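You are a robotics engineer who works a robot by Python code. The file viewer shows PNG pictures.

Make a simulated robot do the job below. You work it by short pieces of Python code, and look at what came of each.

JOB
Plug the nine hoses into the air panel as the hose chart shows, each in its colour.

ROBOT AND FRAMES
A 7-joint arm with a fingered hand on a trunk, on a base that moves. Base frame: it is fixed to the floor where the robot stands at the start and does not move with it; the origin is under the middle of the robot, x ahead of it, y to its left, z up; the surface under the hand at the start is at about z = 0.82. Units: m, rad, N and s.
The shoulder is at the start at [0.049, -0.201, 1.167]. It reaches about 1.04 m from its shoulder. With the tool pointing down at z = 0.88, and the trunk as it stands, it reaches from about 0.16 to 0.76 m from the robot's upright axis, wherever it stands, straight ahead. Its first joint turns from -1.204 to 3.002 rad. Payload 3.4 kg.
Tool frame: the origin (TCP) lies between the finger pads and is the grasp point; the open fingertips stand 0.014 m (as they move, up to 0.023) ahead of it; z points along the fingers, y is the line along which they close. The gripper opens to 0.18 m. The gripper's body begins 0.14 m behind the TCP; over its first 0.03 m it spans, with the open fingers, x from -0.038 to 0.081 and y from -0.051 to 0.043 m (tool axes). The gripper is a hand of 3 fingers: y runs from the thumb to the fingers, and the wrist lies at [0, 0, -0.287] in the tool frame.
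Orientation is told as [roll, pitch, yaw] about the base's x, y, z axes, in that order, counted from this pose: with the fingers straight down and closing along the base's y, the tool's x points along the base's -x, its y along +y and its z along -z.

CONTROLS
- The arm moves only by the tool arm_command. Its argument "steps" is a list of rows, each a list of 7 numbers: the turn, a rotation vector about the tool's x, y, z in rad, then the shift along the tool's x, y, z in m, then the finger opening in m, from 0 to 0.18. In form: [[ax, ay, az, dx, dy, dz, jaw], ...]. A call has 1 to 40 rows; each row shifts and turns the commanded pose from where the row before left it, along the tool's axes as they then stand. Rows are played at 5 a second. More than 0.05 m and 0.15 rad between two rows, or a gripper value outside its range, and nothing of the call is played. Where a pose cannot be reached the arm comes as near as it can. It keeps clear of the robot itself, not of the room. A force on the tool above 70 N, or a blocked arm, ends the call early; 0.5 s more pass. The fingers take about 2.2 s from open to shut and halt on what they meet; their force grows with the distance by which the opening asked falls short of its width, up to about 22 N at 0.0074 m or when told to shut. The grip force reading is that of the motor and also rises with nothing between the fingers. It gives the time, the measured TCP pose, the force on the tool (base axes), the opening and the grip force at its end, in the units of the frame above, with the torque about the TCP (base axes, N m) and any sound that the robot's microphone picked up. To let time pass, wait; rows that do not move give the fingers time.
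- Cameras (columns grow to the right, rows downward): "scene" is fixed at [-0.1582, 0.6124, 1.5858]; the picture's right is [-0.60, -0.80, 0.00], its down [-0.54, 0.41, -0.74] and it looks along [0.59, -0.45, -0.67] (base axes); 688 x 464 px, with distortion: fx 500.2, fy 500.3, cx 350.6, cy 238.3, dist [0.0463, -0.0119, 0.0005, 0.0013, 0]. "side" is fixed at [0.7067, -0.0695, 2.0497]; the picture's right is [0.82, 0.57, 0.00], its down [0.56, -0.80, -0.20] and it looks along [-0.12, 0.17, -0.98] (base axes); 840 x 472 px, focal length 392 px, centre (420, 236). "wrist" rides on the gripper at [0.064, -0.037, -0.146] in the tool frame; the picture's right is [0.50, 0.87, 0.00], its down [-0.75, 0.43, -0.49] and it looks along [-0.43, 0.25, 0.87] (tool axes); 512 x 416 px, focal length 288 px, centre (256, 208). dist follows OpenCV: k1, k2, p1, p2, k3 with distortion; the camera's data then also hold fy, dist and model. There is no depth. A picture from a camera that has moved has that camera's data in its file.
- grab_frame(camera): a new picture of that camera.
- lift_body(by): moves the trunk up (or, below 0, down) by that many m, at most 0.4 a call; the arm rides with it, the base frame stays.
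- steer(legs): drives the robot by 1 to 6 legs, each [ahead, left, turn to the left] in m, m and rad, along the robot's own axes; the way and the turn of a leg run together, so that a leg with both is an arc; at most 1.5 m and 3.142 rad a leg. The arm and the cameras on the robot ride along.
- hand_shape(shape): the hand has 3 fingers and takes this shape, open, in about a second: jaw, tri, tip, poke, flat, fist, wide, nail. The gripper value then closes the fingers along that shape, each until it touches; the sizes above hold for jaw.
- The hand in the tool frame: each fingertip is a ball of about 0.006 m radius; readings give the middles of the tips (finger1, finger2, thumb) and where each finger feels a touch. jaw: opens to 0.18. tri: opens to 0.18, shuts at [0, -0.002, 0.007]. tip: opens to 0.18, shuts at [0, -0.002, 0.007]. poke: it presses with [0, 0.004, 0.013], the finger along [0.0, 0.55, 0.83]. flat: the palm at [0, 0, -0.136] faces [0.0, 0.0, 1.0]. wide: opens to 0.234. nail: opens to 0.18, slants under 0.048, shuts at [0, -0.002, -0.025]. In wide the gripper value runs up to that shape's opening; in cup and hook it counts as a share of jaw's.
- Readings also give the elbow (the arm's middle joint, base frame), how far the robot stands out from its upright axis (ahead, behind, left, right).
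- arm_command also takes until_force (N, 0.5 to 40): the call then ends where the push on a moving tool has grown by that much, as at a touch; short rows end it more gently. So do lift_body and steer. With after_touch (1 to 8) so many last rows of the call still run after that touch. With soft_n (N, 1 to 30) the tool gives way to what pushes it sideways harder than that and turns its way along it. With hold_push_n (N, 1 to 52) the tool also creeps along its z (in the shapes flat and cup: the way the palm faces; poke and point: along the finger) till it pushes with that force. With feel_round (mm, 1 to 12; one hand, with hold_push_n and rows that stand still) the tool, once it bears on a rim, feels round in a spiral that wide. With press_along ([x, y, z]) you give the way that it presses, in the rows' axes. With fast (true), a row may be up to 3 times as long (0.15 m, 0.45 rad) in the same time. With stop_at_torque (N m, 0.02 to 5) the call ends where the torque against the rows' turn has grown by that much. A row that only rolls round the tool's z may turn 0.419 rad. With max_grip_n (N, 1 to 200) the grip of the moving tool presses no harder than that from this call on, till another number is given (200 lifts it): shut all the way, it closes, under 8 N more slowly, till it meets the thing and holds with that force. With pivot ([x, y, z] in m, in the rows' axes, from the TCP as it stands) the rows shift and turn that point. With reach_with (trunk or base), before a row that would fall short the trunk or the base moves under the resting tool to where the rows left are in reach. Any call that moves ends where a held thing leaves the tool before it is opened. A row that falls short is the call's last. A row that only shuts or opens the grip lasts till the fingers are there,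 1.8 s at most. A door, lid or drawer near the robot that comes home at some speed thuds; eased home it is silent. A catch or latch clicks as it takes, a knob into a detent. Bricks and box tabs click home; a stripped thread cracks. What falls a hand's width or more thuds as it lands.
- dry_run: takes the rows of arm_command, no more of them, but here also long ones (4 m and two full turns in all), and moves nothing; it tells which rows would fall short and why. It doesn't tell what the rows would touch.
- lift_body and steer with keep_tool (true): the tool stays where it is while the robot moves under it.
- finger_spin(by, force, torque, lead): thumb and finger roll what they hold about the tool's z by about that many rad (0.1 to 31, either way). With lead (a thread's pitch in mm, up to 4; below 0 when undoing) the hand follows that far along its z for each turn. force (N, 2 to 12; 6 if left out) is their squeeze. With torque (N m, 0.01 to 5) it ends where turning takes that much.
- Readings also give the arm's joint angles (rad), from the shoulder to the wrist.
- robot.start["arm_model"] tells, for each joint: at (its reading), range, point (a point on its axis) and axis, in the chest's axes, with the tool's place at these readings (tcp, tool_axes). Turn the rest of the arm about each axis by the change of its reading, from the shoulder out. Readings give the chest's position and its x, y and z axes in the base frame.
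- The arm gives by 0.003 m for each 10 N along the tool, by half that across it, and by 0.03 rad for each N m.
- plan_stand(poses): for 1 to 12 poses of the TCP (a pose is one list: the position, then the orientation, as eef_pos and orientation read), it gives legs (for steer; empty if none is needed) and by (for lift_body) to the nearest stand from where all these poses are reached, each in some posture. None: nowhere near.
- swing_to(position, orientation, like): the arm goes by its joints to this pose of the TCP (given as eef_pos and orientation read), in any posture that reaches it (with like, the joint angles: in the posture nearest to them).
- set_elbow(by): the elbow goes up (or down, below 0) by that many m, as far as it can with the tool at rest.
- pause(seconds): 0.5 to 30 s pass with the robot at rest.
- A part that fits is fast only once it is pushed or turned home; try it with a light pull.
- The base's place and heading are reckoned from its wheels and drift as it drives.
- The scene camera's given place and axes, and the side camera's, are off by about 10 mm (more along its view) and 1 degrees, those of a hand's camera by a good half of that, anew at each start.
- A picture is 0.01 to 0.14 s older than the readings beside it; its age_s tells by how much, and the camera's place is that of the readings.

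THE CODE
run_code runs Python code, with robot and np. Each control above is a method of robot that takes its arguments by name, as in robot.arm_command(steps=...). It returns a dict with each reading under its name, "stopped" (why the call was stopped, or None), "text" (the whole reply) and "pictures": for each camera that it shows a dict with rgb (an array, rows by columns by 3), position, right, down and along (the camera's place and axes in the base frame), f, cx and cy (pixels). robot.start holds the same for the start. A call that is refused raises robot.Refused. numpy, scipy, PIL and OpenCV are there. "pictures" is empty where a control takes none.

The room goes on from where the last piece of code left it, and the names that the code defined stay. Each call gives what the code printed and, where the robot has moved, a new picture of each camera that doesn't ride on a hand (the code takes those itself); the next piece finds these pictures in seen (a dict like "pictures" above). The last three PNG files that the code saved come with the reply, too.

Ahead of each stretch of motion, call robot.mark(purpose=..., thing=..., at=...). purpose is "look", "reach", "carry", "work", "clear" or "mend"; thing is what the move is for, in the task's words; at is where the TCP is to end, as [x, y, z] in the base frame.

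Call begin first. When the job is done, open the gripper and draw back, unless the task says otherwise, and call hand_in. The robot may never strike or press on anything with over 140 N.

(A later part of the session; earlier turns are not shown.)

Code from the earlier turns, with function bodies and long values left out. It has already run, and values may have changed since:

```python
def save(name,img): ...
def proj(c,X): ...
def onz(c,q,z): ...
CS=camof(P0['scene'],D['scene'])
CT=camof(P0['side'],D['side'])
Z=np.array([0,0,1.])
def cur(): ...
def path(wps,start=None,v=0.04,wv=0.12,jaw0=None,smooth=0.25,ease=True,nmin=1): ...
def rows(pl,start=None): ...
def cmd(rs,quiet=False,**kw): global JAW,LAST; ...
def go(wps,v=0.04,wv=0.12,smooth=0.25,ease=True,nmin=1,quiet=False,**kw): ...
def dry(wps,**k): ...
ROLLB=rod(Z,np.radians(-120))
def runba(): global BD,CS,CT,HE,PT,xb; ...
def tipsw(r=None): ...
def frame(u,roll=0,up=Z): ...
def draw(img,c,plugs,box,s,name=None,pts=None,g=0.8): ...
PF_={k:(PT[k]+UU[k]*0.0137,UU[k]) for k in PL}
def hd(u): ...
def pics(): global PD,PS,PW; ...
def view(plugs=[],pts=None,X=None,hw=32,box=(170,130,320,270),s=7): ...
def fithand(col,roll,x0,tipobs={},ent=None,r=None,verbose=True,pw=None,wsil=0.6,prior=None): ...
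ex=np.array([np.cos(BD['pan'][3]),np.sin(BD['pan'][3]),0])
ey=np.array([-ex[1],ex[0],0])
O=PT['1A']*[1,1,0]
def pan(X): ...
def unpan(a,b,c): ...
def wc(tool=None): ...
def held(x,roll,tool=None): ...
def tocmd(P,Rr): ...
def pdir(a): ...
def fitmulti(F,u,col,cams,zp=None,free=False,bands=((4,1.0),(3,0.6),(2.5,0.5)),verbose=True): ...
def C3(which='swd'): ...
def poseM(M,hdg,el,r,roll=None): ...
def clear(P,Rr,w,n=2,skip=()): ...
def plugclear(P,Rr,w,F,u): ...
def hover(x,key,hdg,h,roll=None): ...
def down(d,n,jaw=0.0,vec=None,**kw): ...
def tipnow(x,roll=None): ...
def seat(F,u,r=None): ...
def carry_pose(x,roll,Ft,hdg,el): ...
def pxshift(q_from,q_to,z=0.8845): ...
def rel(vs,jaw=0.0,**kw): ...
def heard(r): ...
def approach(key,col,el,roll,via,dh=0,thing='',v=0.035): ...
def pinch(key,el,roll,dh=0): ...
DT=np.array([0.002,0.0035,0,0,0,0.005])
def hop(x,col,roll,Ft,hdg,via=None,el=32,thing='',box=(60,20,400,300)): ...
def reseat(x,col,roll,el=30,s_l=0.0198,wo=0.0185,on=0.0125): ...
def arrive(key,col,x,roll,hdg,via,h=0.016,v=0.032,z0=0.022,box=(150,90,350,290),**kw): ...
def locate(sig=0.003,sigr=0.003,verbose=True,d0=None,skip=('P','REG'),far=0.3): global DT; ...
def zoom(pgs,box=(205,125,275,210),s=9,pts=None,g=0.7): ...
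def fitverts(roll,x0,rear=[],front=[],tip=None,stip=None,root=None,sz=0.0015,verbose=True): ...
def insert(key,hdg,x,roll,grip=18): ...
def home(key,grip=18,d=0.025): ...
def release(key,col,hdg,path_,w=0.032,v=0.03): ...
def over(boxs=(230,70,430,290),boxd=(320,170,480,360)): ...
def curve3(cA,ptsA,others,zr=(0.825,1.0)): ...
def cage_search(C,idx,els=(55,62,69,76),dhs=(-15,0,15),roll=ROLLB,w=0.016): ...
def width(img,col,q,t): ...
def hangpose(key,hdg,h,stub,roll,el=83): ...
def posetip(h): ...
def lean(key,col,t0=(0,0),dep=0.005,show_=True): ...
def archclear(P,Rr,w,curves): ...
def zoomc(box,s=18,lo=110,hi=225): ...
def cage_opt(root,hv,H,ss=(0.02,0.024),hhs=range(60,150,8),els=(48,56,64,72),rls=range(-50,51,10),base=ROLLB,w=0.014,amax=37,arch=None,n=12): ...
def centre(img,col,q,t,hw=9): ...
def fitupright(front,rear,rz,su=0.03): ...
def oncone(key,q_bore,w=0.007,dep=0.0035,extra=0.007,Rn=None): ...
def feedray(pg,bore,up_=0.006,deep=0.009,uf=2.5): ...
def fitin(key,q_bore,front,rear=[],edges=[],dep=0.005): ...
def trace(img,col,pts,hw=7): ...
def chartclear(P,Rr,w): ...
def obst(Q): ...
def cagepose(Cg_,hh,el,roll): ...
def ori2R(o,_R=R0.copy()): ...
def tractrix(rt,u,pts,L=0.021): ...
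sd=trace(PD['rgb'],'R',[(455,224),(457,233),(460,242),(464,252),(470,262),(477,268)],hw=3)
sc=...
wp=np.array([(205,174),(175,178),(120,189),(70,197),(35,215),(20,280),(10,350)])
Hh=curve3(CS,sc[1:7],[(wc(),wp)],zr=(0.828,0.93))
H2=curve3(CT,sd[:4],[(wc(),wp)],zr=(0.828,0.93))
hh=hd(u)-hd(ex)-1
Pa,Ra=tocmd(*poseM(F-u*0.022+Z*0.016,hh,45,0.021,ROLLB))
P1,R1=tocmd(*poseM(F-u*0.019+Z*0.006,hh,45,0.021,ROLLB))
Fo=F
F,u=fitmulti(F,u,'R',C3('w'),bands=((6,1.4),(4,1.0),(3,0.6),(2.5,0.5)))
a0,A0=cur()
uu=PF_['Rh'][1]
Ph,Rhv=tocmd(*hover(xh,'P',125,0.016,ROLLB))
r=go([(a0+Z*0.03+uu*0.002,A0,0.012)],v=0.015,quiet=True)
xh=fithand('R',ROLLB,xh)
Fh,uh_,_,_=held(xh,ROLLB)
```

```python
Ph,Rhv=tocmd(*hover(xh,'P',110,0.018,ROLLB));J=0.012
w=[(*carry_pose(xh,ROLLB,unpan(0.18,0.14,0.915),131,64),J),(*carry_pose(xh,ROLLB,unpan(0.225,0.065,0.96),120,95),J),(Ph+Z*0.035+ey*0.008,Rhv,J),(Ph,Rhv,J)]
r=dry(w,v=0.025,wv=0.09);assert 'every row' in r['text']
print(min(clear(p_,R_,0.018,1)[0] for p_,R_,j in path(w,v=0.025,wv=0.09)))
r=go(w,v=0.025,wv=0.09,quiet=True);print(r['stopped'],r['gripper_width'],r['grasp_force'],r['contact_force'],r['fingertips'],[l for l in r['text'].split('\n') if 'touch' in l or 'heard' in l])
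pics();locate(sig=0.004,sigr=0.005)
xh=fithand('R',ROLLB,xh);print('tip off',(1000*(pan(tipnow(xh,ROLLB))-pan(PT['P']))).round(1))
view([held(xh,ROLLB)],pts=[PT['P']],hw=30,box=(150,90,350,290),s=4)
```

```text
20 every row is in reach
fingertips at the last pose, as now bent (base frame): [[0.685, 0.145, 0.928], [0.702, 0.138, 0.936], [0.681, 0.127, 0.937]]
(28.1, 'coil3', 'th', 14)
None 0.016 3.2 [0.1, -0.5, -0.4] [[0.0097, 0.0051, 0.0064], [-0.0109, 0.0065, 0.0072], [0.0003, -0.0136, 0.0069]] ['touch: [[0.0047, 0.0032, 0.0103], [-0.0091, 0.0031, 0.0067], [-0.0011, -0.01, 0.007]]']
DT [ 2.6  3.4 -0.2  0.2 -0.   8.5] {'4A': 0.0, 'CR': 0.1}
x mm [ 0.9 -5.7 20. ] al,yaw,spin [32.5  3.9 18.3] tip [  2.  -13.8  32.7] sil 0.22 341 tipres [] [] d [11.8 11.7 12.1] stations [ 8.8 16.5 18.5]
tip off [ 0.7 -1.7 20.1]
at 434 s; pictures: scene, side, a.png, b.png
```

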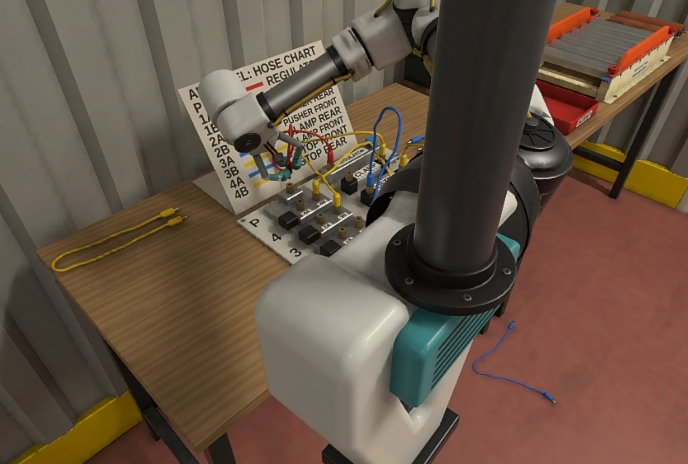

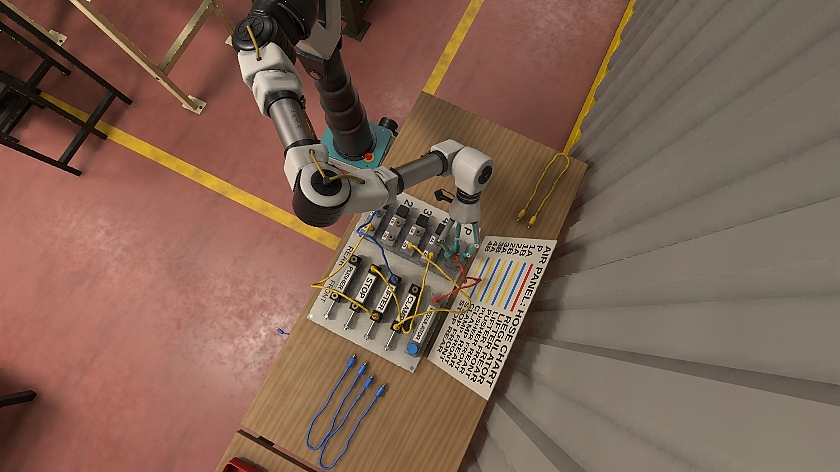

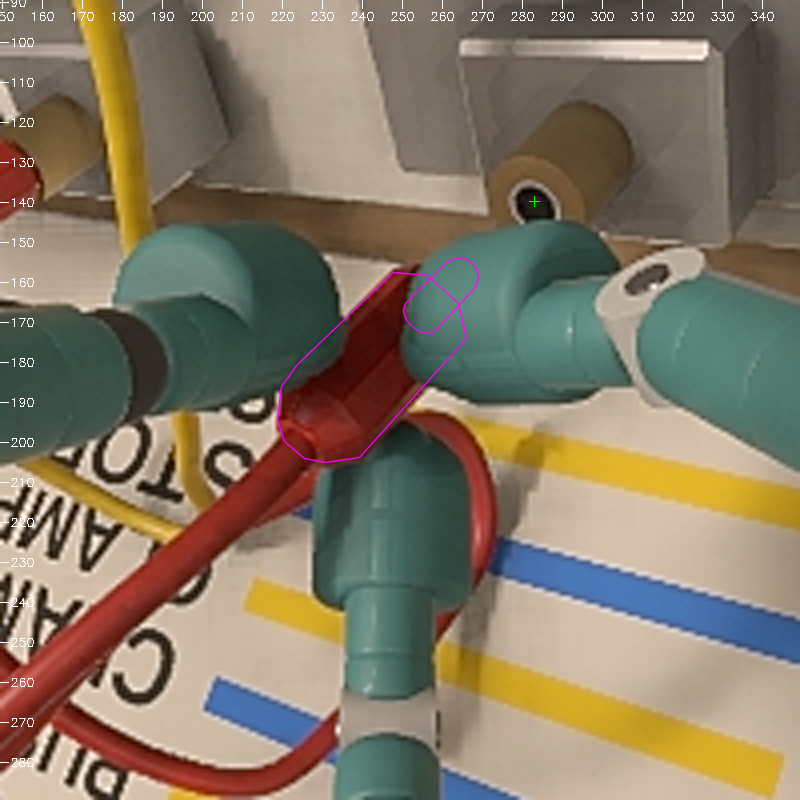

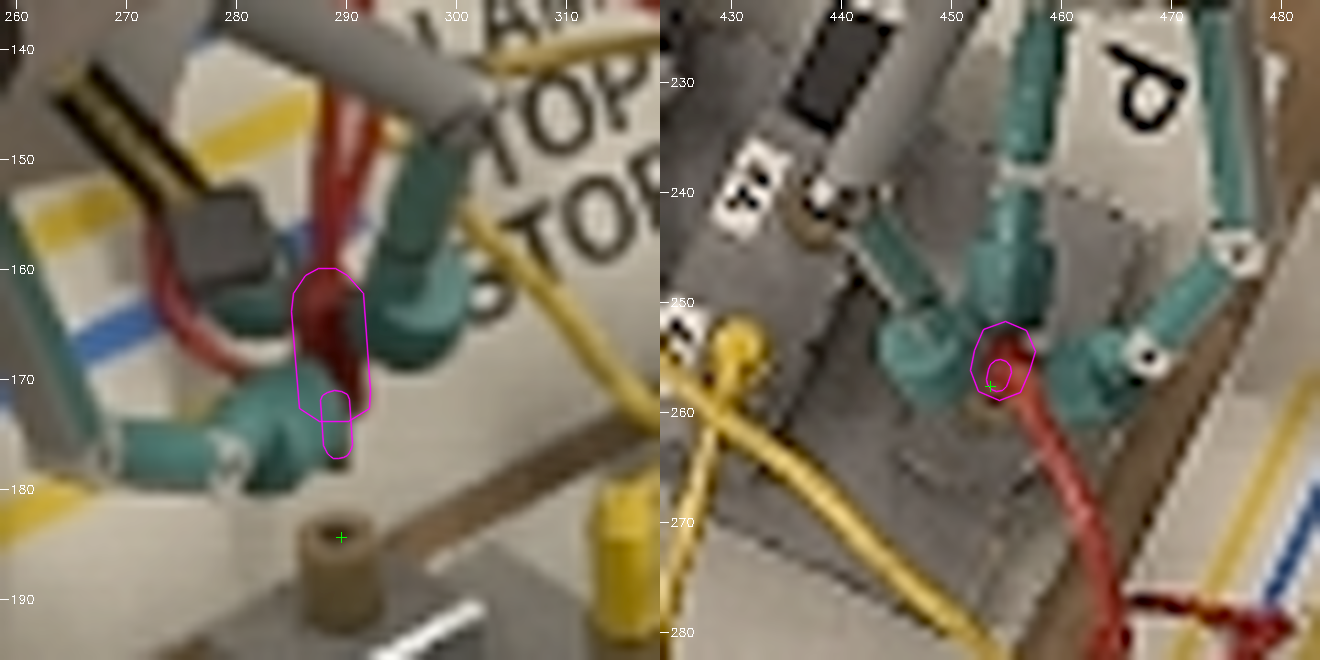

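```python
zoom([held(xh,ROLLB)],box=(210,125,300,215),s=8,pts=[PT['P']],g=0.55)
save('b.png',np.hstack([draw(PS['rgb'],CS,[held(xh,ROLLB)],(275,155,305,195),20,None,[PT['P']],g=0.6),draw(PS['rgb'],CS,[],(275,155,305,195),20,None,g=0.6)]))
print(proj(CS,PT['P']),proj(wc(),PT['P']),proj(CS,tipnow(xh,ROLLB)))
```

```text
[289.5341 184.3802] [283.2272 139.8735] [289.3185 176.9374]
at 434 s; pictures: a.png, b.png
```

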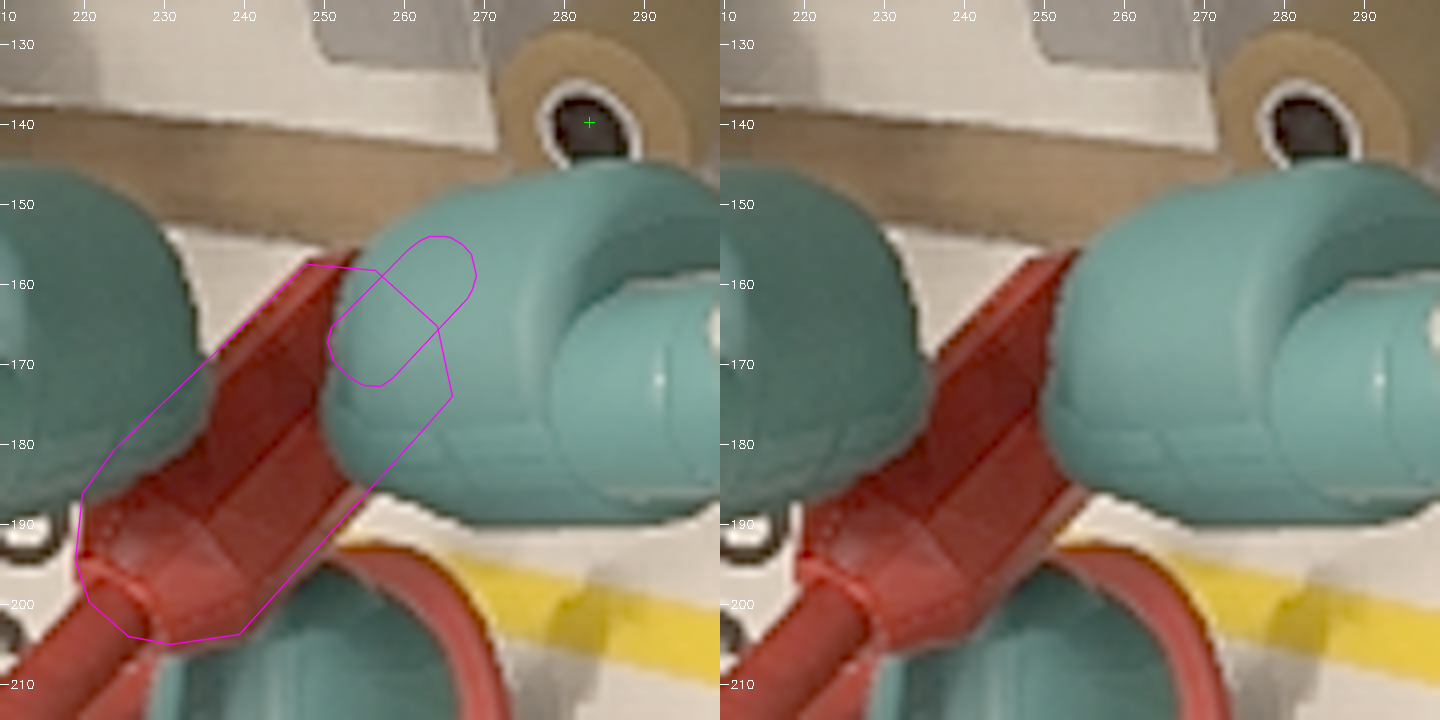

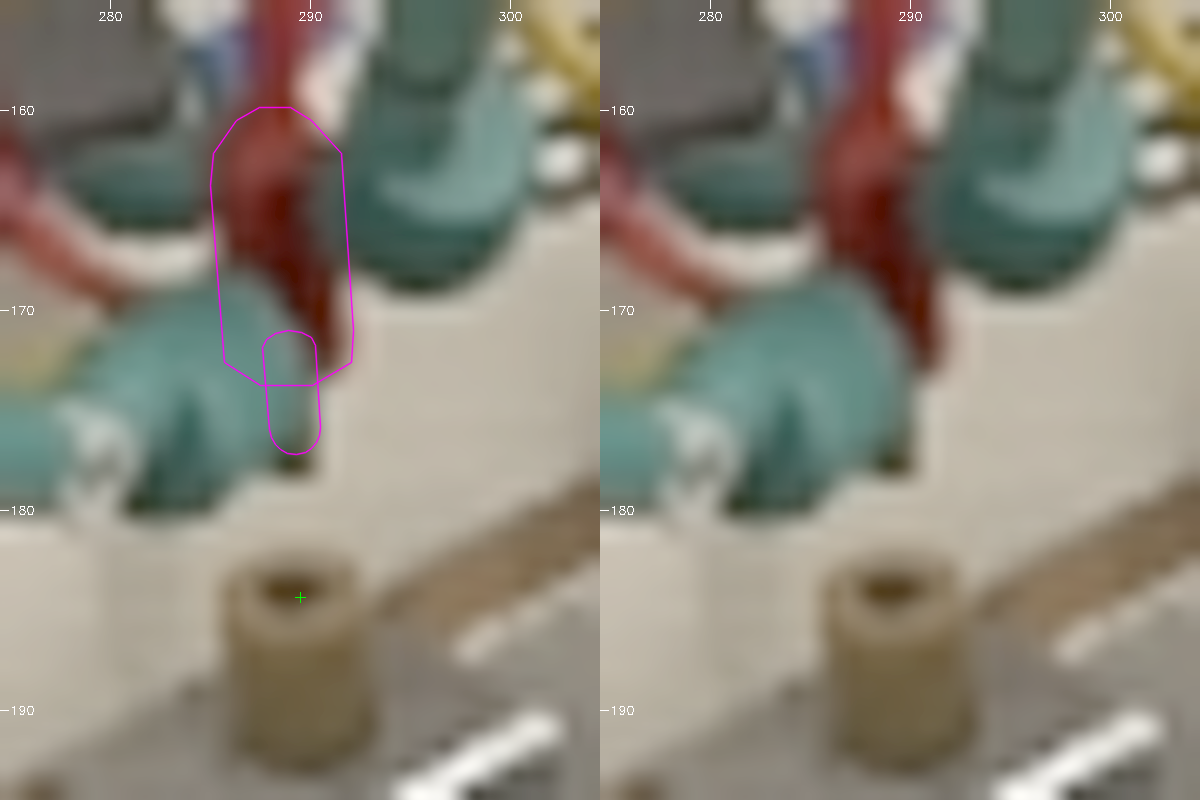

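```python
bore=onz(wc(),(283.2,141.2),0.8845);print((1000*(pan(bore)-pan(PT['P']))).round(1))
xv=fitverts(ROLLB,xh,rear=[(235,189.8),(239.3,197.0),(240.3,203)],front=[(247.8,157),(252.7,155.8)],root=np.array([224.3,200.3]),stip=np.array([289.6,176.9]))
print('tip off',(1000*(pan(tipnow(xv,ROLLB))-pan(bore))).round(1),'u',pan(O+held(xv,ROLLB)[1])-pan(O))
pg=held(xv,ROLLB);_,e1,e2=frame(pg[1],pg[2],pg[3]);an_=np.radians(22.5+45*np.arange(8));rg=0.0078*(np.outer(np.cos(an_),e1)+np.outer(np.sin(an_),e2))
zoom([pg],box=(210,125,300,215),s=8,pts=[bore]+list(pg[0]+rg)+list(pg[0]-pg[1]*0.0253+rg),g=0.55)
```

```text
[ 1.  -0.2  0. ]
x [-0.1 -7.3 19.6] [42.2 -0.7 -0.6] tip(tool) [15.2  8.4 30.7] res [[-0.4, -1.5, 2.3, 0.7, -0.3, 0.4], [-1.8, -0.0, 0.7, -0.2], [], [-0.6, 1.5], [-0.7, -0.0], [0.3, -0.2, 0.8]] stations [ 7.3 18.4 18.5]
tip off [-3.9  1.5 19.8] u [-0.0809  0.1023 -0.9915]
at 434 s; pictures: a.png
```

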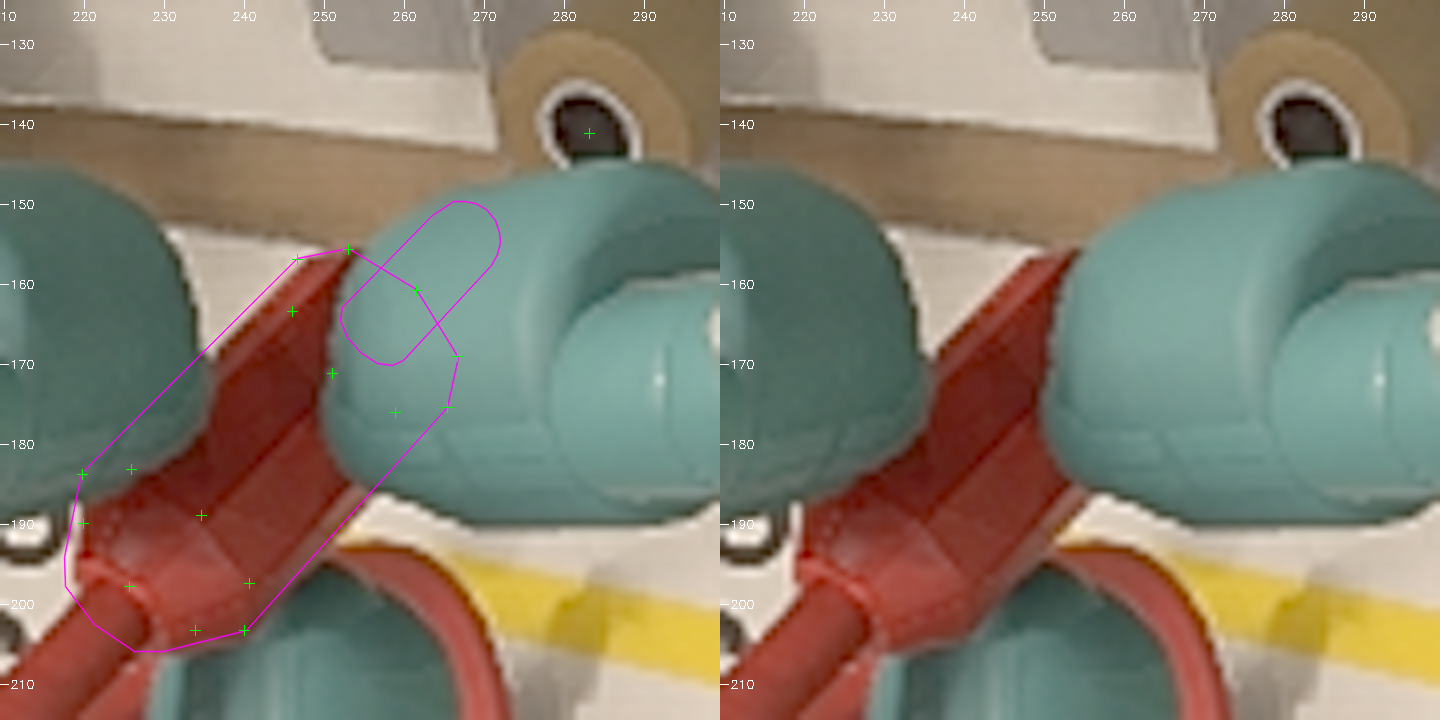

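```python
box=(212,150,262,212);g=PW['rgb'].astype(float);r_ch=np.clip((g[...,0]-60)/(190-60),0,1)*255;g_ch=np.clip((g[...,1]-10)/(100-10),0,1)*255
im1=np.repeat(r_ch[...,None],3,2).astype(np.uint8);im2=np.repeat(g_ch[...,None],3,2).astype(np.uint8)
save('a.png',np.hstack([draw(im1,wc(),[],box,15,None,g=1),draw(im2,wc(),[],box,15,None,g=0.8)]))
print(PS['rgb'][172:182,285:294].astype(int).sum(2))
```

```text
[[239 236 230 236 231 124  96 305 452]
 [256 249 240 236 229 157 179 376 451]
 [284 264 241 233 215 225 397 460 449]
 [246 269 239 228 201 241 460 463 447]
 [212 259 235 213 175 203 447 449 431]
 [178 225 209 166 108 197 449 450 443]
 [152 191 237 197  97 202 438 443 446]
 [120 235 402 432 414 422 443 431 439]
 [187 399 442 436 433 432 424 425 422]
 [432 430 431 428 432 431 424 424 410]]
at 434 s; pictures: a.png
```

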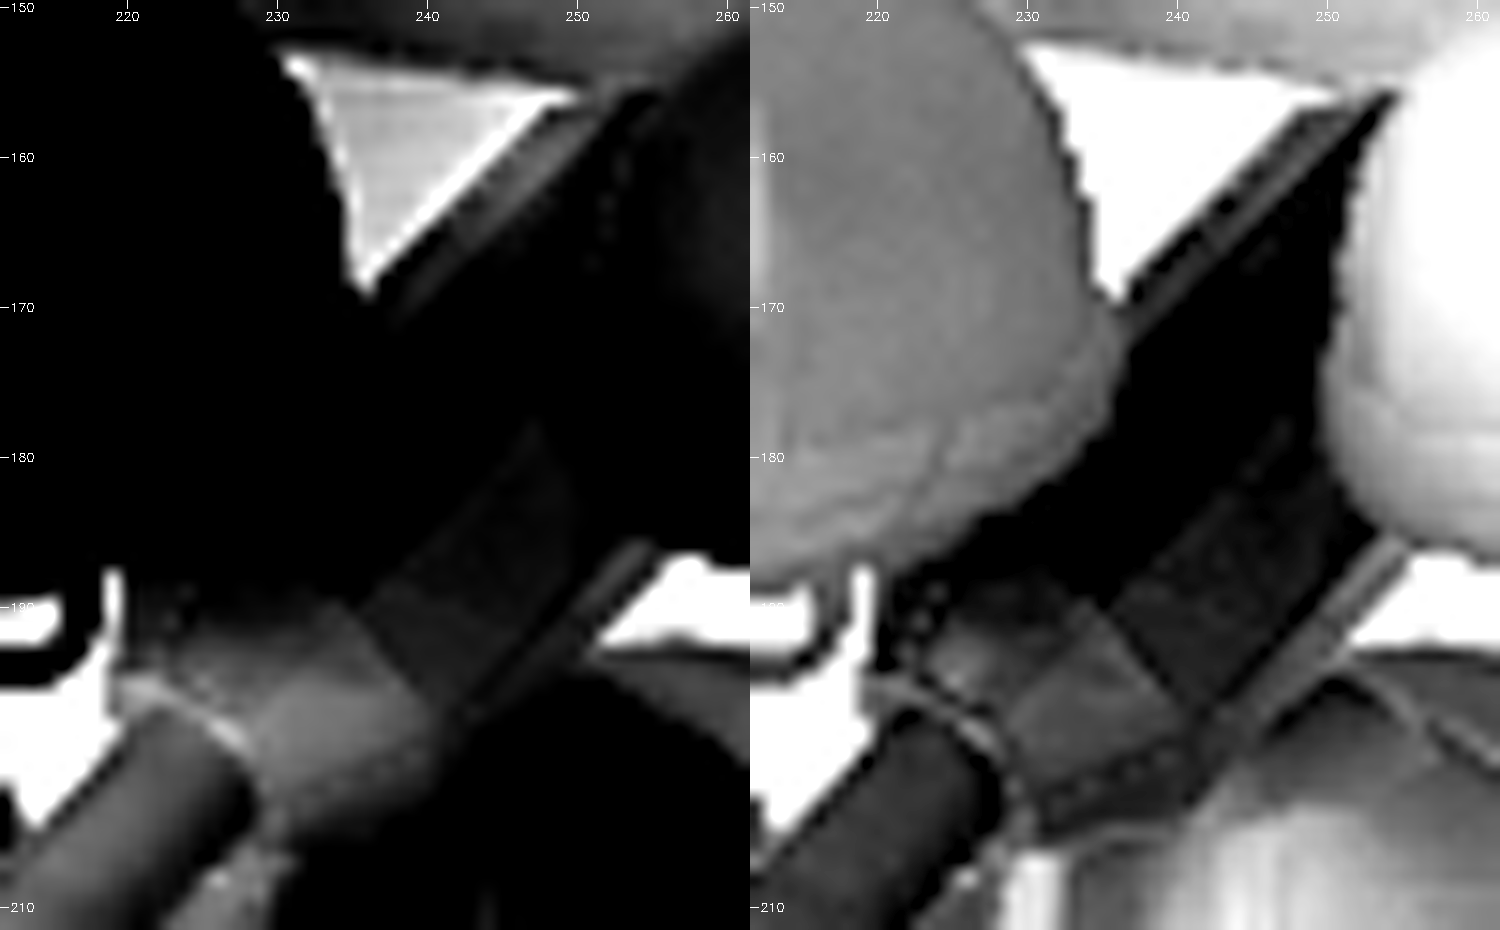

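```python
print(proj(CS,bore))
for st in (None,np.array([289.3,177.3])):
    xv=fitverts(ROLLB,xh,rear=[(234.7,190.0),(241,198.0),(240.3,203.3)],front=[(247.7,157),(252.3,155.7)],root=np.array([224.0,201.5]),stip=st)
    print('tip off',(1000*(pan(tipnow(xv,ROLLB))-pan(bore))).round(1),'u',pan(O+held(xv,ROLLB)[1])-pan(O),proj(CS,tipnow(xv,ROLLB)))
pg=held(xv,ROLLB);_,e1,e2=frame(pg[1],pg[2],pg[3]);rg=0.0078*(np.outer(np.cos(an_),e1)+np.outer(np.sin(an_),e2))
zoom([pg],box=(210,125,300,215),s=8,pts=[bore]+list(pg[0]+rg)+list(pg[0]-pg[1]*0.0253+rg),g=0.55)
save('b.png',np.hstack([draw(PD['rgb'],CT,[pg],(440,243,470,273),22,None,[bore],g=0.6),draw(PD['rgb'],CT,[],(440,243,470,273),22,None,g=0.6)]))
```

```text
[289.3133 184.1662]
x [-0.3 -7.4 19.3] [43.1 -2.  -0.8] tip(tool) [15.7  8.1 30.3] res [[-0.0, -0.5, -0.3, 0.1, 0.3, 0.6], [-1.7, -0.2, 1.1, -0.1], [], [], [-0.1, -0.4], [0.1, -0.4, 1.1]] stations [ 7.  18.5 18.2]
tip off [-4.6  1.8 19.9] u [-0.1072  0.1089 -0.9883] [289.416 178.341]
x [-0.3 -7.3 19.2] [42.7 -1.8 -0.6] tip(tool) [15.6  8.  30.3] res [[0.1, -0.5, -0.3, 0.0, 0.2, 0.7], [-1.9, -0.0, 1.0, 0.1], [], [0.2, 0.8], [-0.2, -0.4], [0.1, -0.3, 1.0]] stations [ 7.  18.4 18.1]
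tip off [-4.5  1.7 20. ] u [-0.1017  0.1032 -0.9894] [289.4295 178.2698]
at 434 s; pictures: a.png, b.png
```

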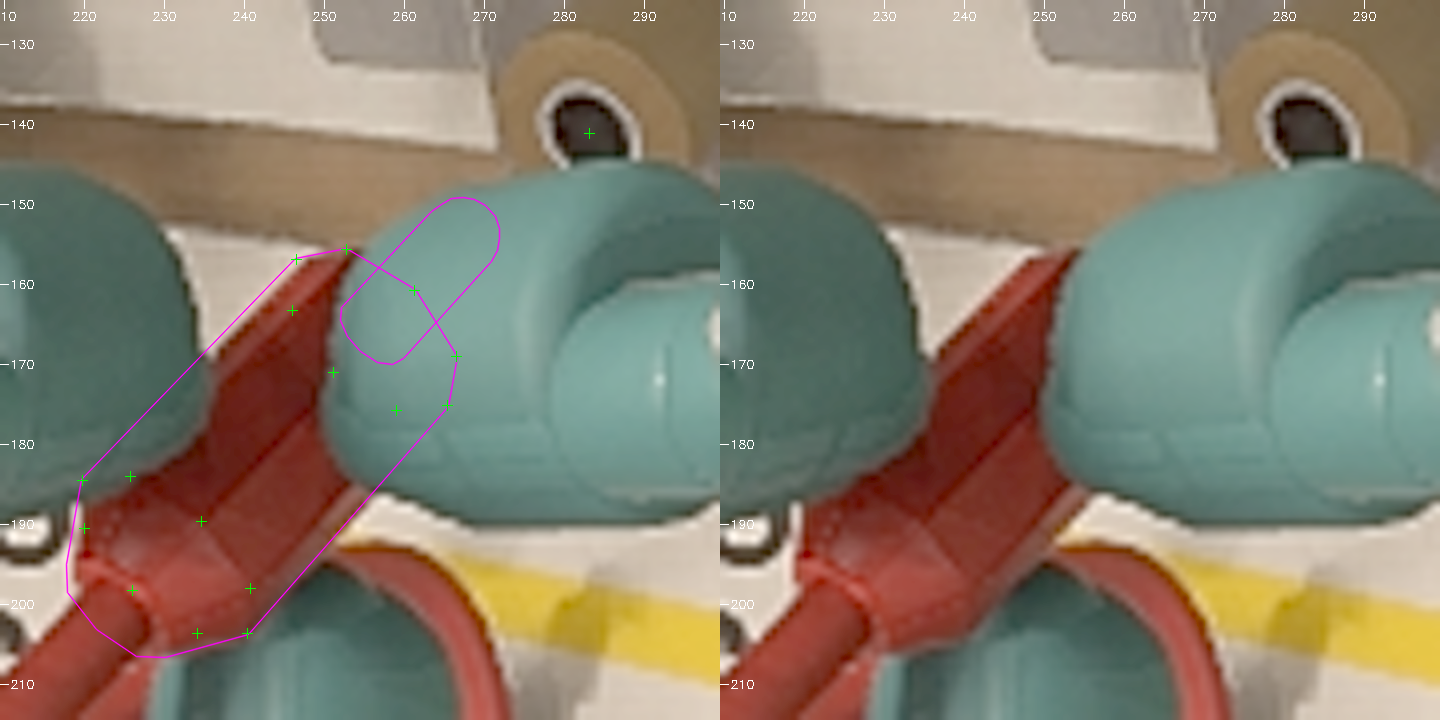

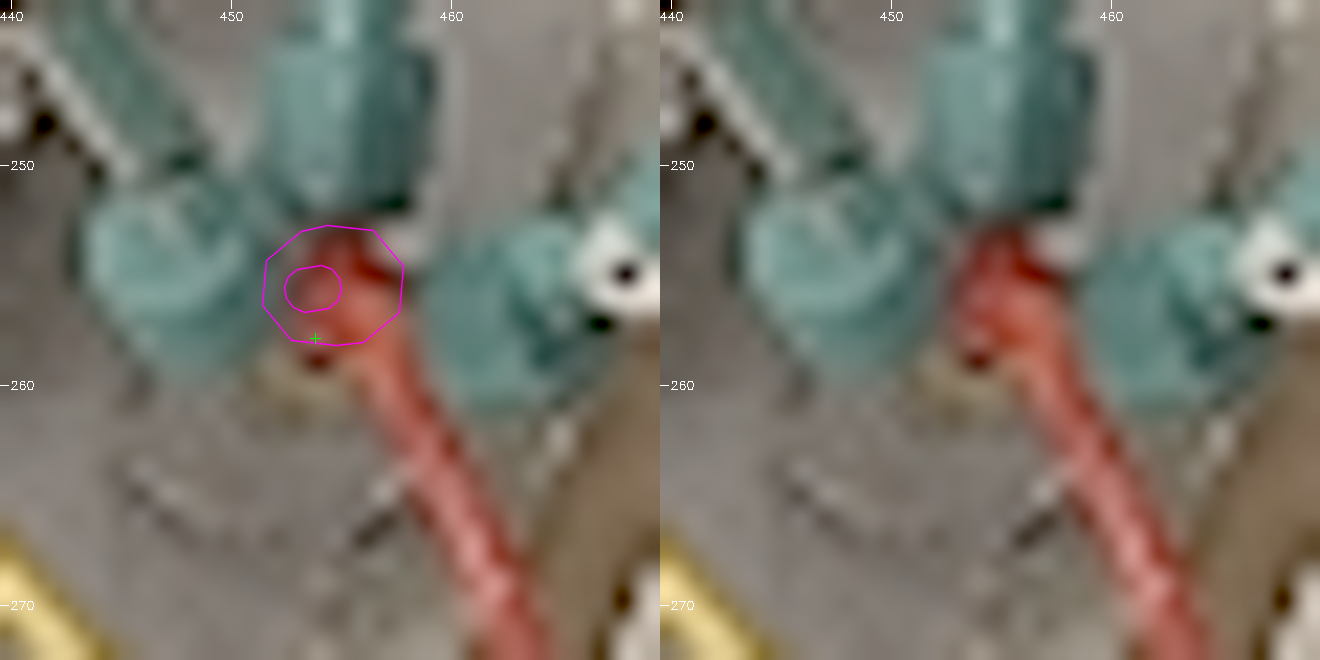

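```python
PT['P']=bore;xh=xv.copy();xh[3]=np.radians(41.8);xh[4]=np.radians(-1.3);xh[1]+=0.0002
Pi,Ri=tocmd(*hover(xh,'P',110,0.003,ROLLB));J=0.012
robot.mark(purpose='work',thing='push the red plug into socket P',at=[float(v) for v in Pi-Z*0.018])
pl=path([(Pi,Ri,J)],v=0.006,wv=0.05,ease=False,nmin=2)+[(Pi-Z*d_,Ri,J) for d_ in (0.001,0.004,0.007,0.0095)]
r=cmd(rows(pl),until_force=4,quiet=True);dep=Pi[2]-0.003-cur()[0][2]
print('fed %.1f mm'%(dep*1000),r['contact_force'],bool(r['stopped']),heard(r),r['fingertips'],[l for l in r['text'].split('\n') if 'touch' in l])
pics();pg=held(xh,ROLLB);zoom([pg],box=(210,125,300,215),s=8,pts=[PT['P']],g=0.55)
save('b.png',np.hstack([draw(PS['rgb'],CS,[pg],(275,160,305,200),20,None,[PT['P']],g=0.6),draw(PS['rgb'],CS,[],(275,160,305,200),20,None,g=0.6)]))
```

```text
fed 5.9 mm [-1.2, 0.2, 2.7] False [] [[0.0081, 0.0069, 0.0063], [-0.0115, 0.0071, 0.0068], [0.0003, -0.0136, 0.0069]] ['touch: [-, [-0.0102, 0.0033, 0.0073], [-0.002, -0.0091, 0.0071]]']
at 435 s; pictures: scene, side, a.png, b.png
```

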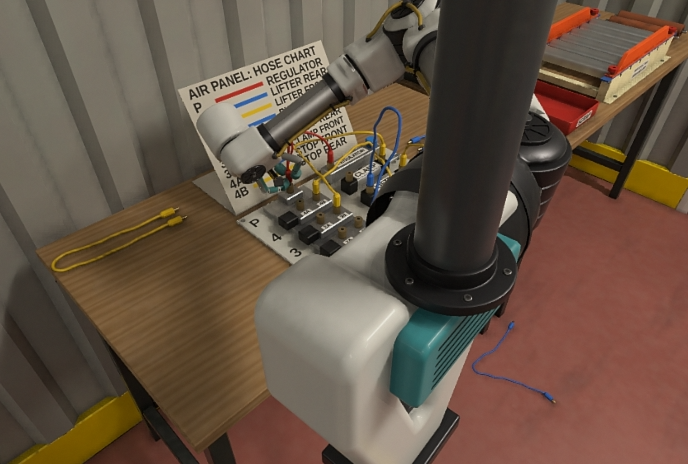

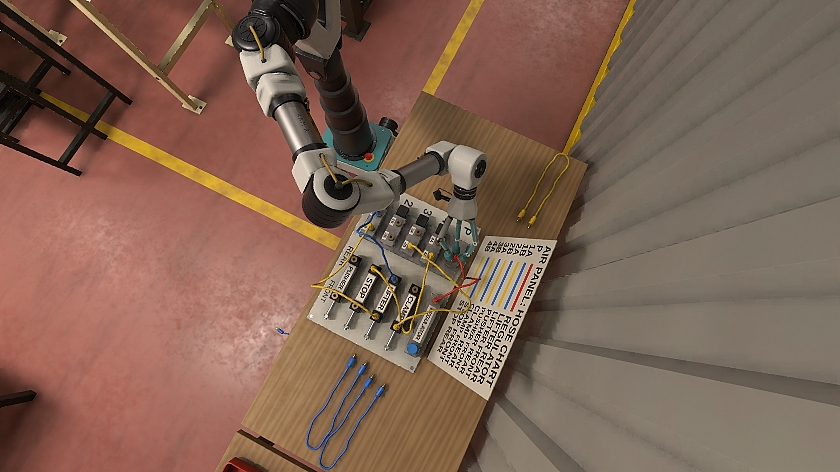

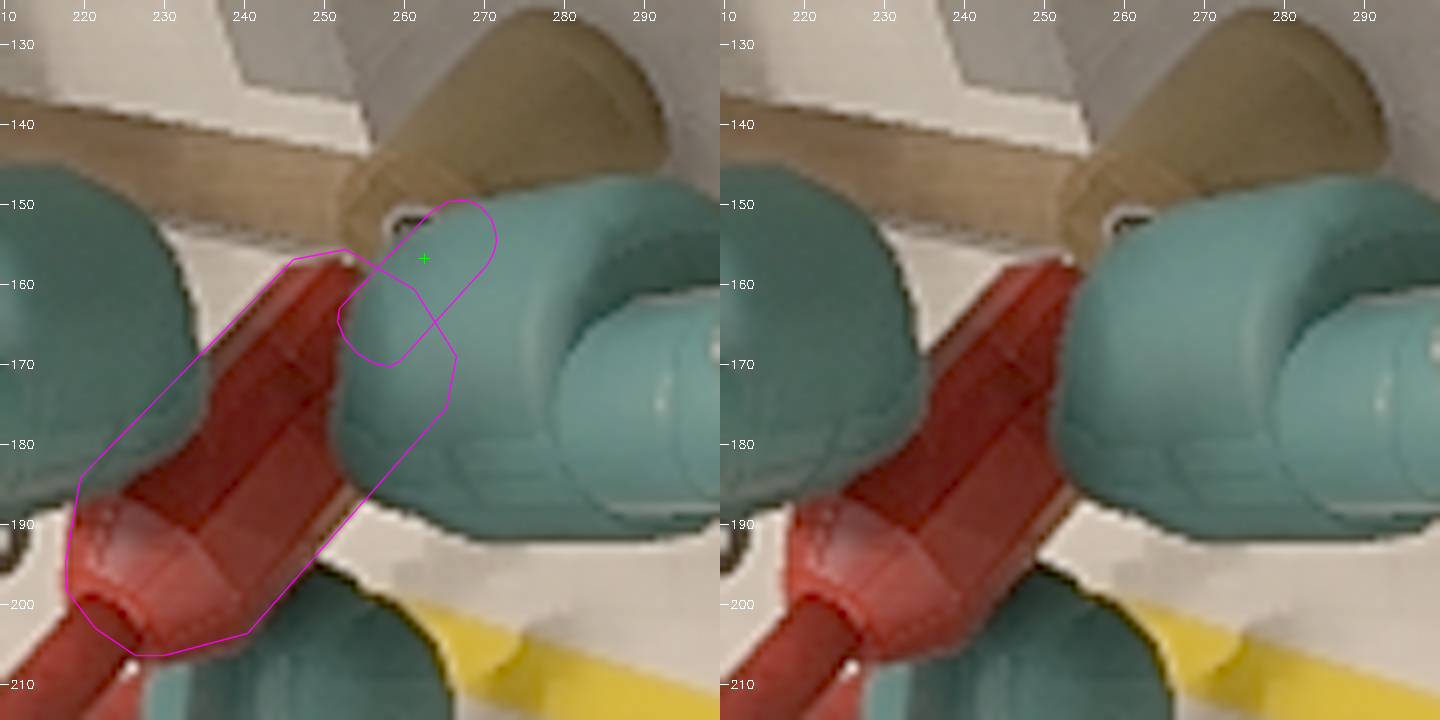

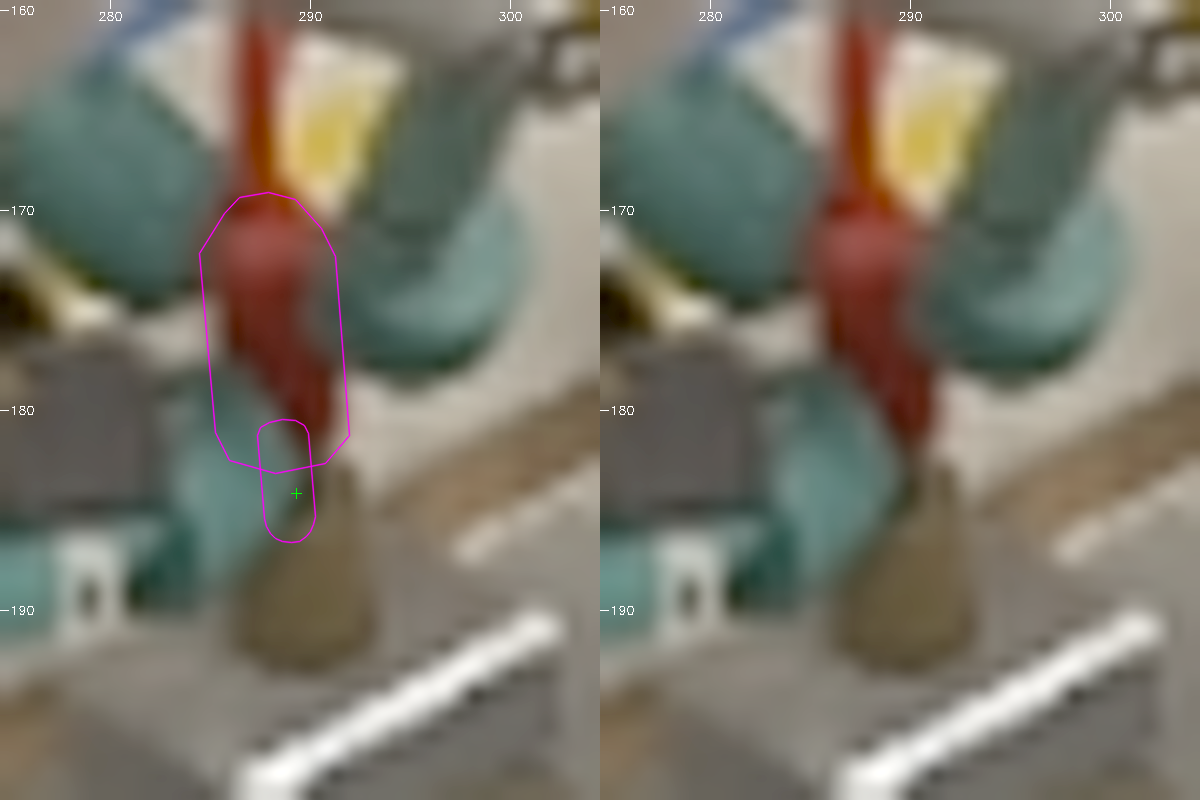

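```python
a0=cur()[0]
r=down(0.0036,3,jaw=0.009,until_force=5,max_grip_n=7,quiet=True)
print((1000*(cur()[0]-a0)).round(1),r['contact_force'],bool(r['stopped']),heard(r),r['gripper_width'],r['grasp_force'],r['fingertips'],[l for l in r['text'].split('\n') if 'touch' in l])
pics();pg=held(xh,ROLLB);zoom([pg],box=(210,125,300,215),s=8,pts=[PT['P']],g=0.55)
save('b.png',np.hstack([draw(PS['rgb'],CS,[pg],(275,160,305,200),20,None,[PT['P']],g=0.6),draw(PS['rgb'],CS,[],(275,160,305,200),20,None,g=0.6)]))
```

```text
[-0.3  0.7 -3.6] [-0.6, 1.5, 3.6] False [] 0.0162 6.7 [[0.0068, 0.0042, 0.004], [-0.0102, 0.0063, 0.0067], [-0.0002, -0.013, 0.0058]] ['touch: [[0.0053, 0.002, 0.011], [-0.009, 0.0026, 0.0071], [-0.0022, -0.0092, 0.0072]]']
at 437 s; pictures: scene, side, a.png, b.png
```

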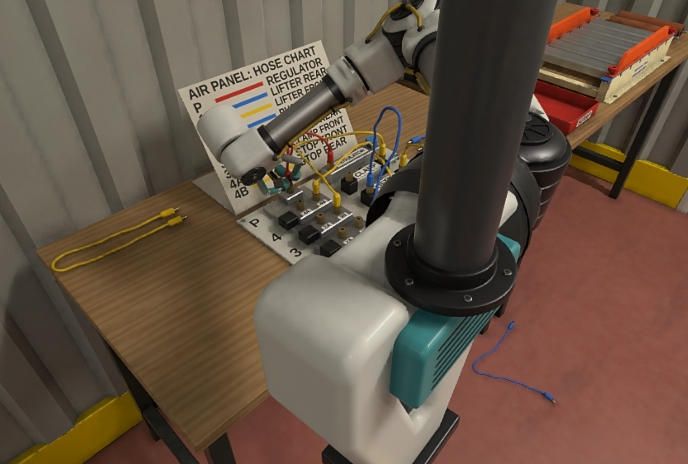

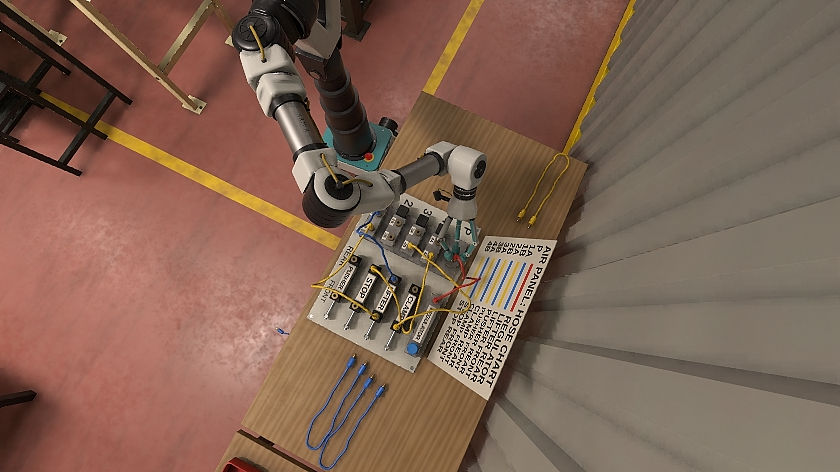

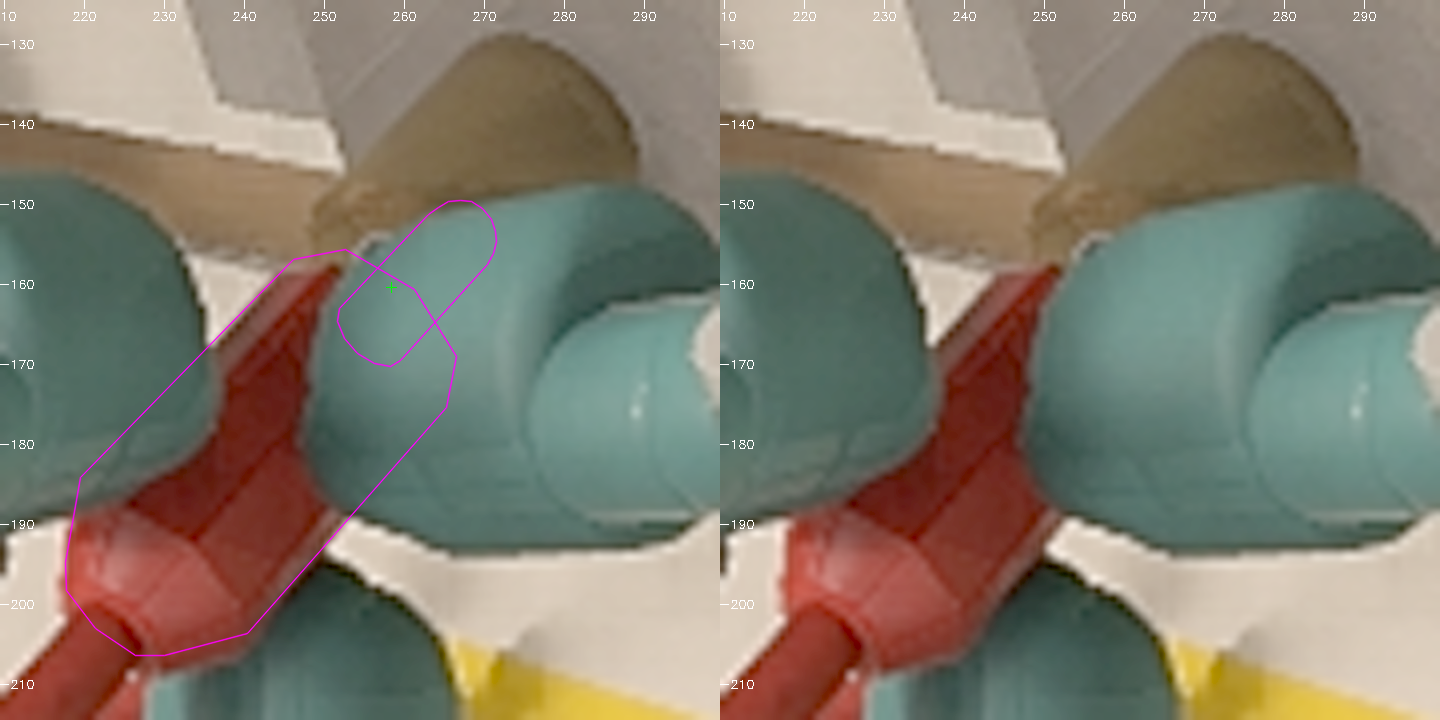

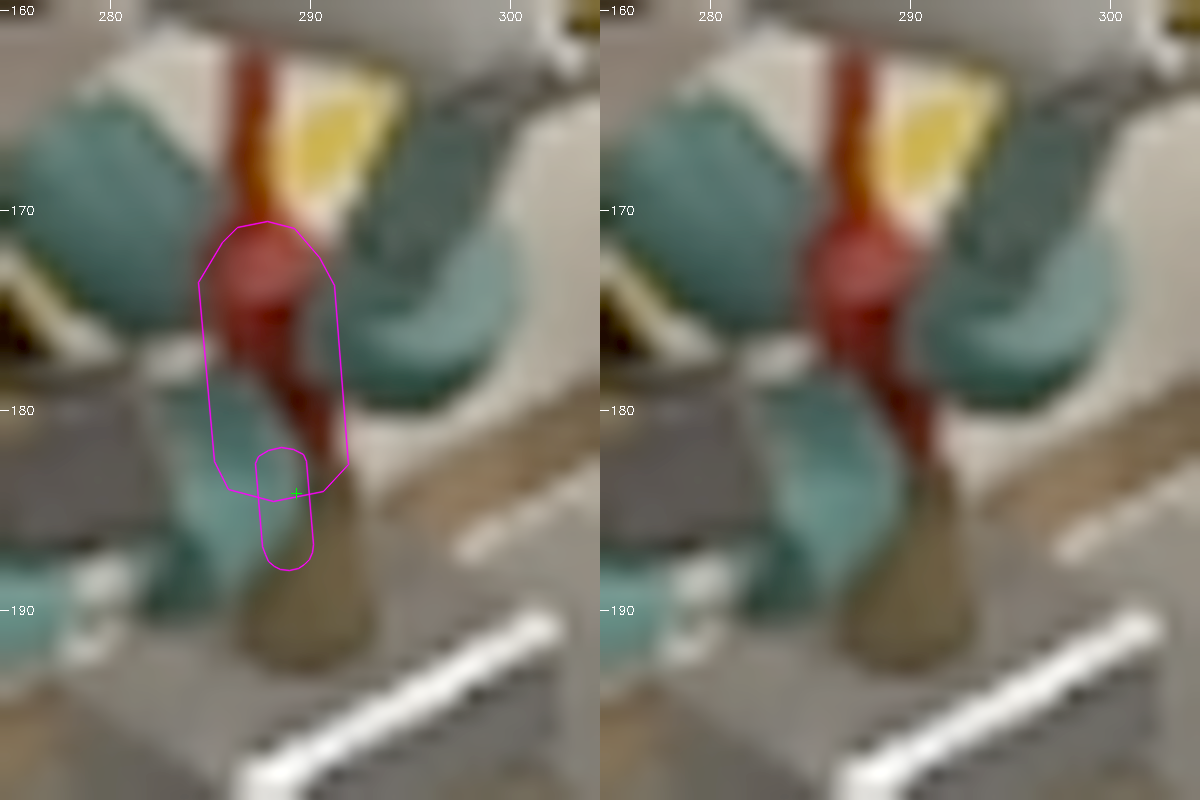

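```python
def regrip(key,hdg,roll,dep,wo=0.0205,al=17,z0=0.0228):
    x_=np.array([0,-np.tan(np.radians(al))*(z0-0.007),z0,np.radians(al),0,0])
    P2,R2=tocmd(*hover(x_,key,hdg,-dep,roll));a0,A0=cur()
    Fs=PT[key]+Z*(0.015-dep)
    pl=[(a0+Z*0.0008,A0,wo)]+path([(P2,R2,wo)],start=(a0+Z*0.0008,A0),jaw0=wo,v=0.01,wv=0.13,ease=False,nmin=2)
    print([plugclear(p_+DT[:3],R_,wo,Fs,-Z).tolist() for p_,R_,j in pl],min(clear(p_+DT[:3],R_,wo,1,skip=(key,))[0] for p_,R_,j in pl))
    return pl,x_
pl,x_=regrip('P',110,ROLLB,0.0075)
r=cmd(rows(pl),quiet=True);print(r['contact_force'],r['stopped'],heard(r))
pics();Fs=PT['P']+Z*0.0075;seat(Fs-DT[:3],-Z) if False else None
pg=(Fs,-Z,0,pdir(110));zoom([pg],box=(200,125,300,225),s=7,pts=[PT['P']],g=0.55)
save('b.png',np.hstack([draw(PS['rgb'],CS,[pg],(275,160,305,200),20,None,[PT['P']],g=0.6),draw(PS['rgb'],CS,[],(275,160,305,200),20,None,g=0.6)]))
print((1000*(pan(tipsw()+DT[:3])-pan(Fs))).round(1))
```

```text
[[3.3, 1.0, 0.3], [3.2, 1.2, 0.7], [2.9, 1.6, 1.2], [2.5, 2.0, 1.9], [2.0, 2.6, 2.6]] (18.9, 'pblock', 'f1', 0)
[-0.2, 0.0, 0.5] None []
[[ -4.5   8.4  12.2]
 [ 13.8  -4.1  16. ]
 [-12.4 -13.4  17.4]]
at 439 s; pictures: scene, side, a.png, b.png
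```

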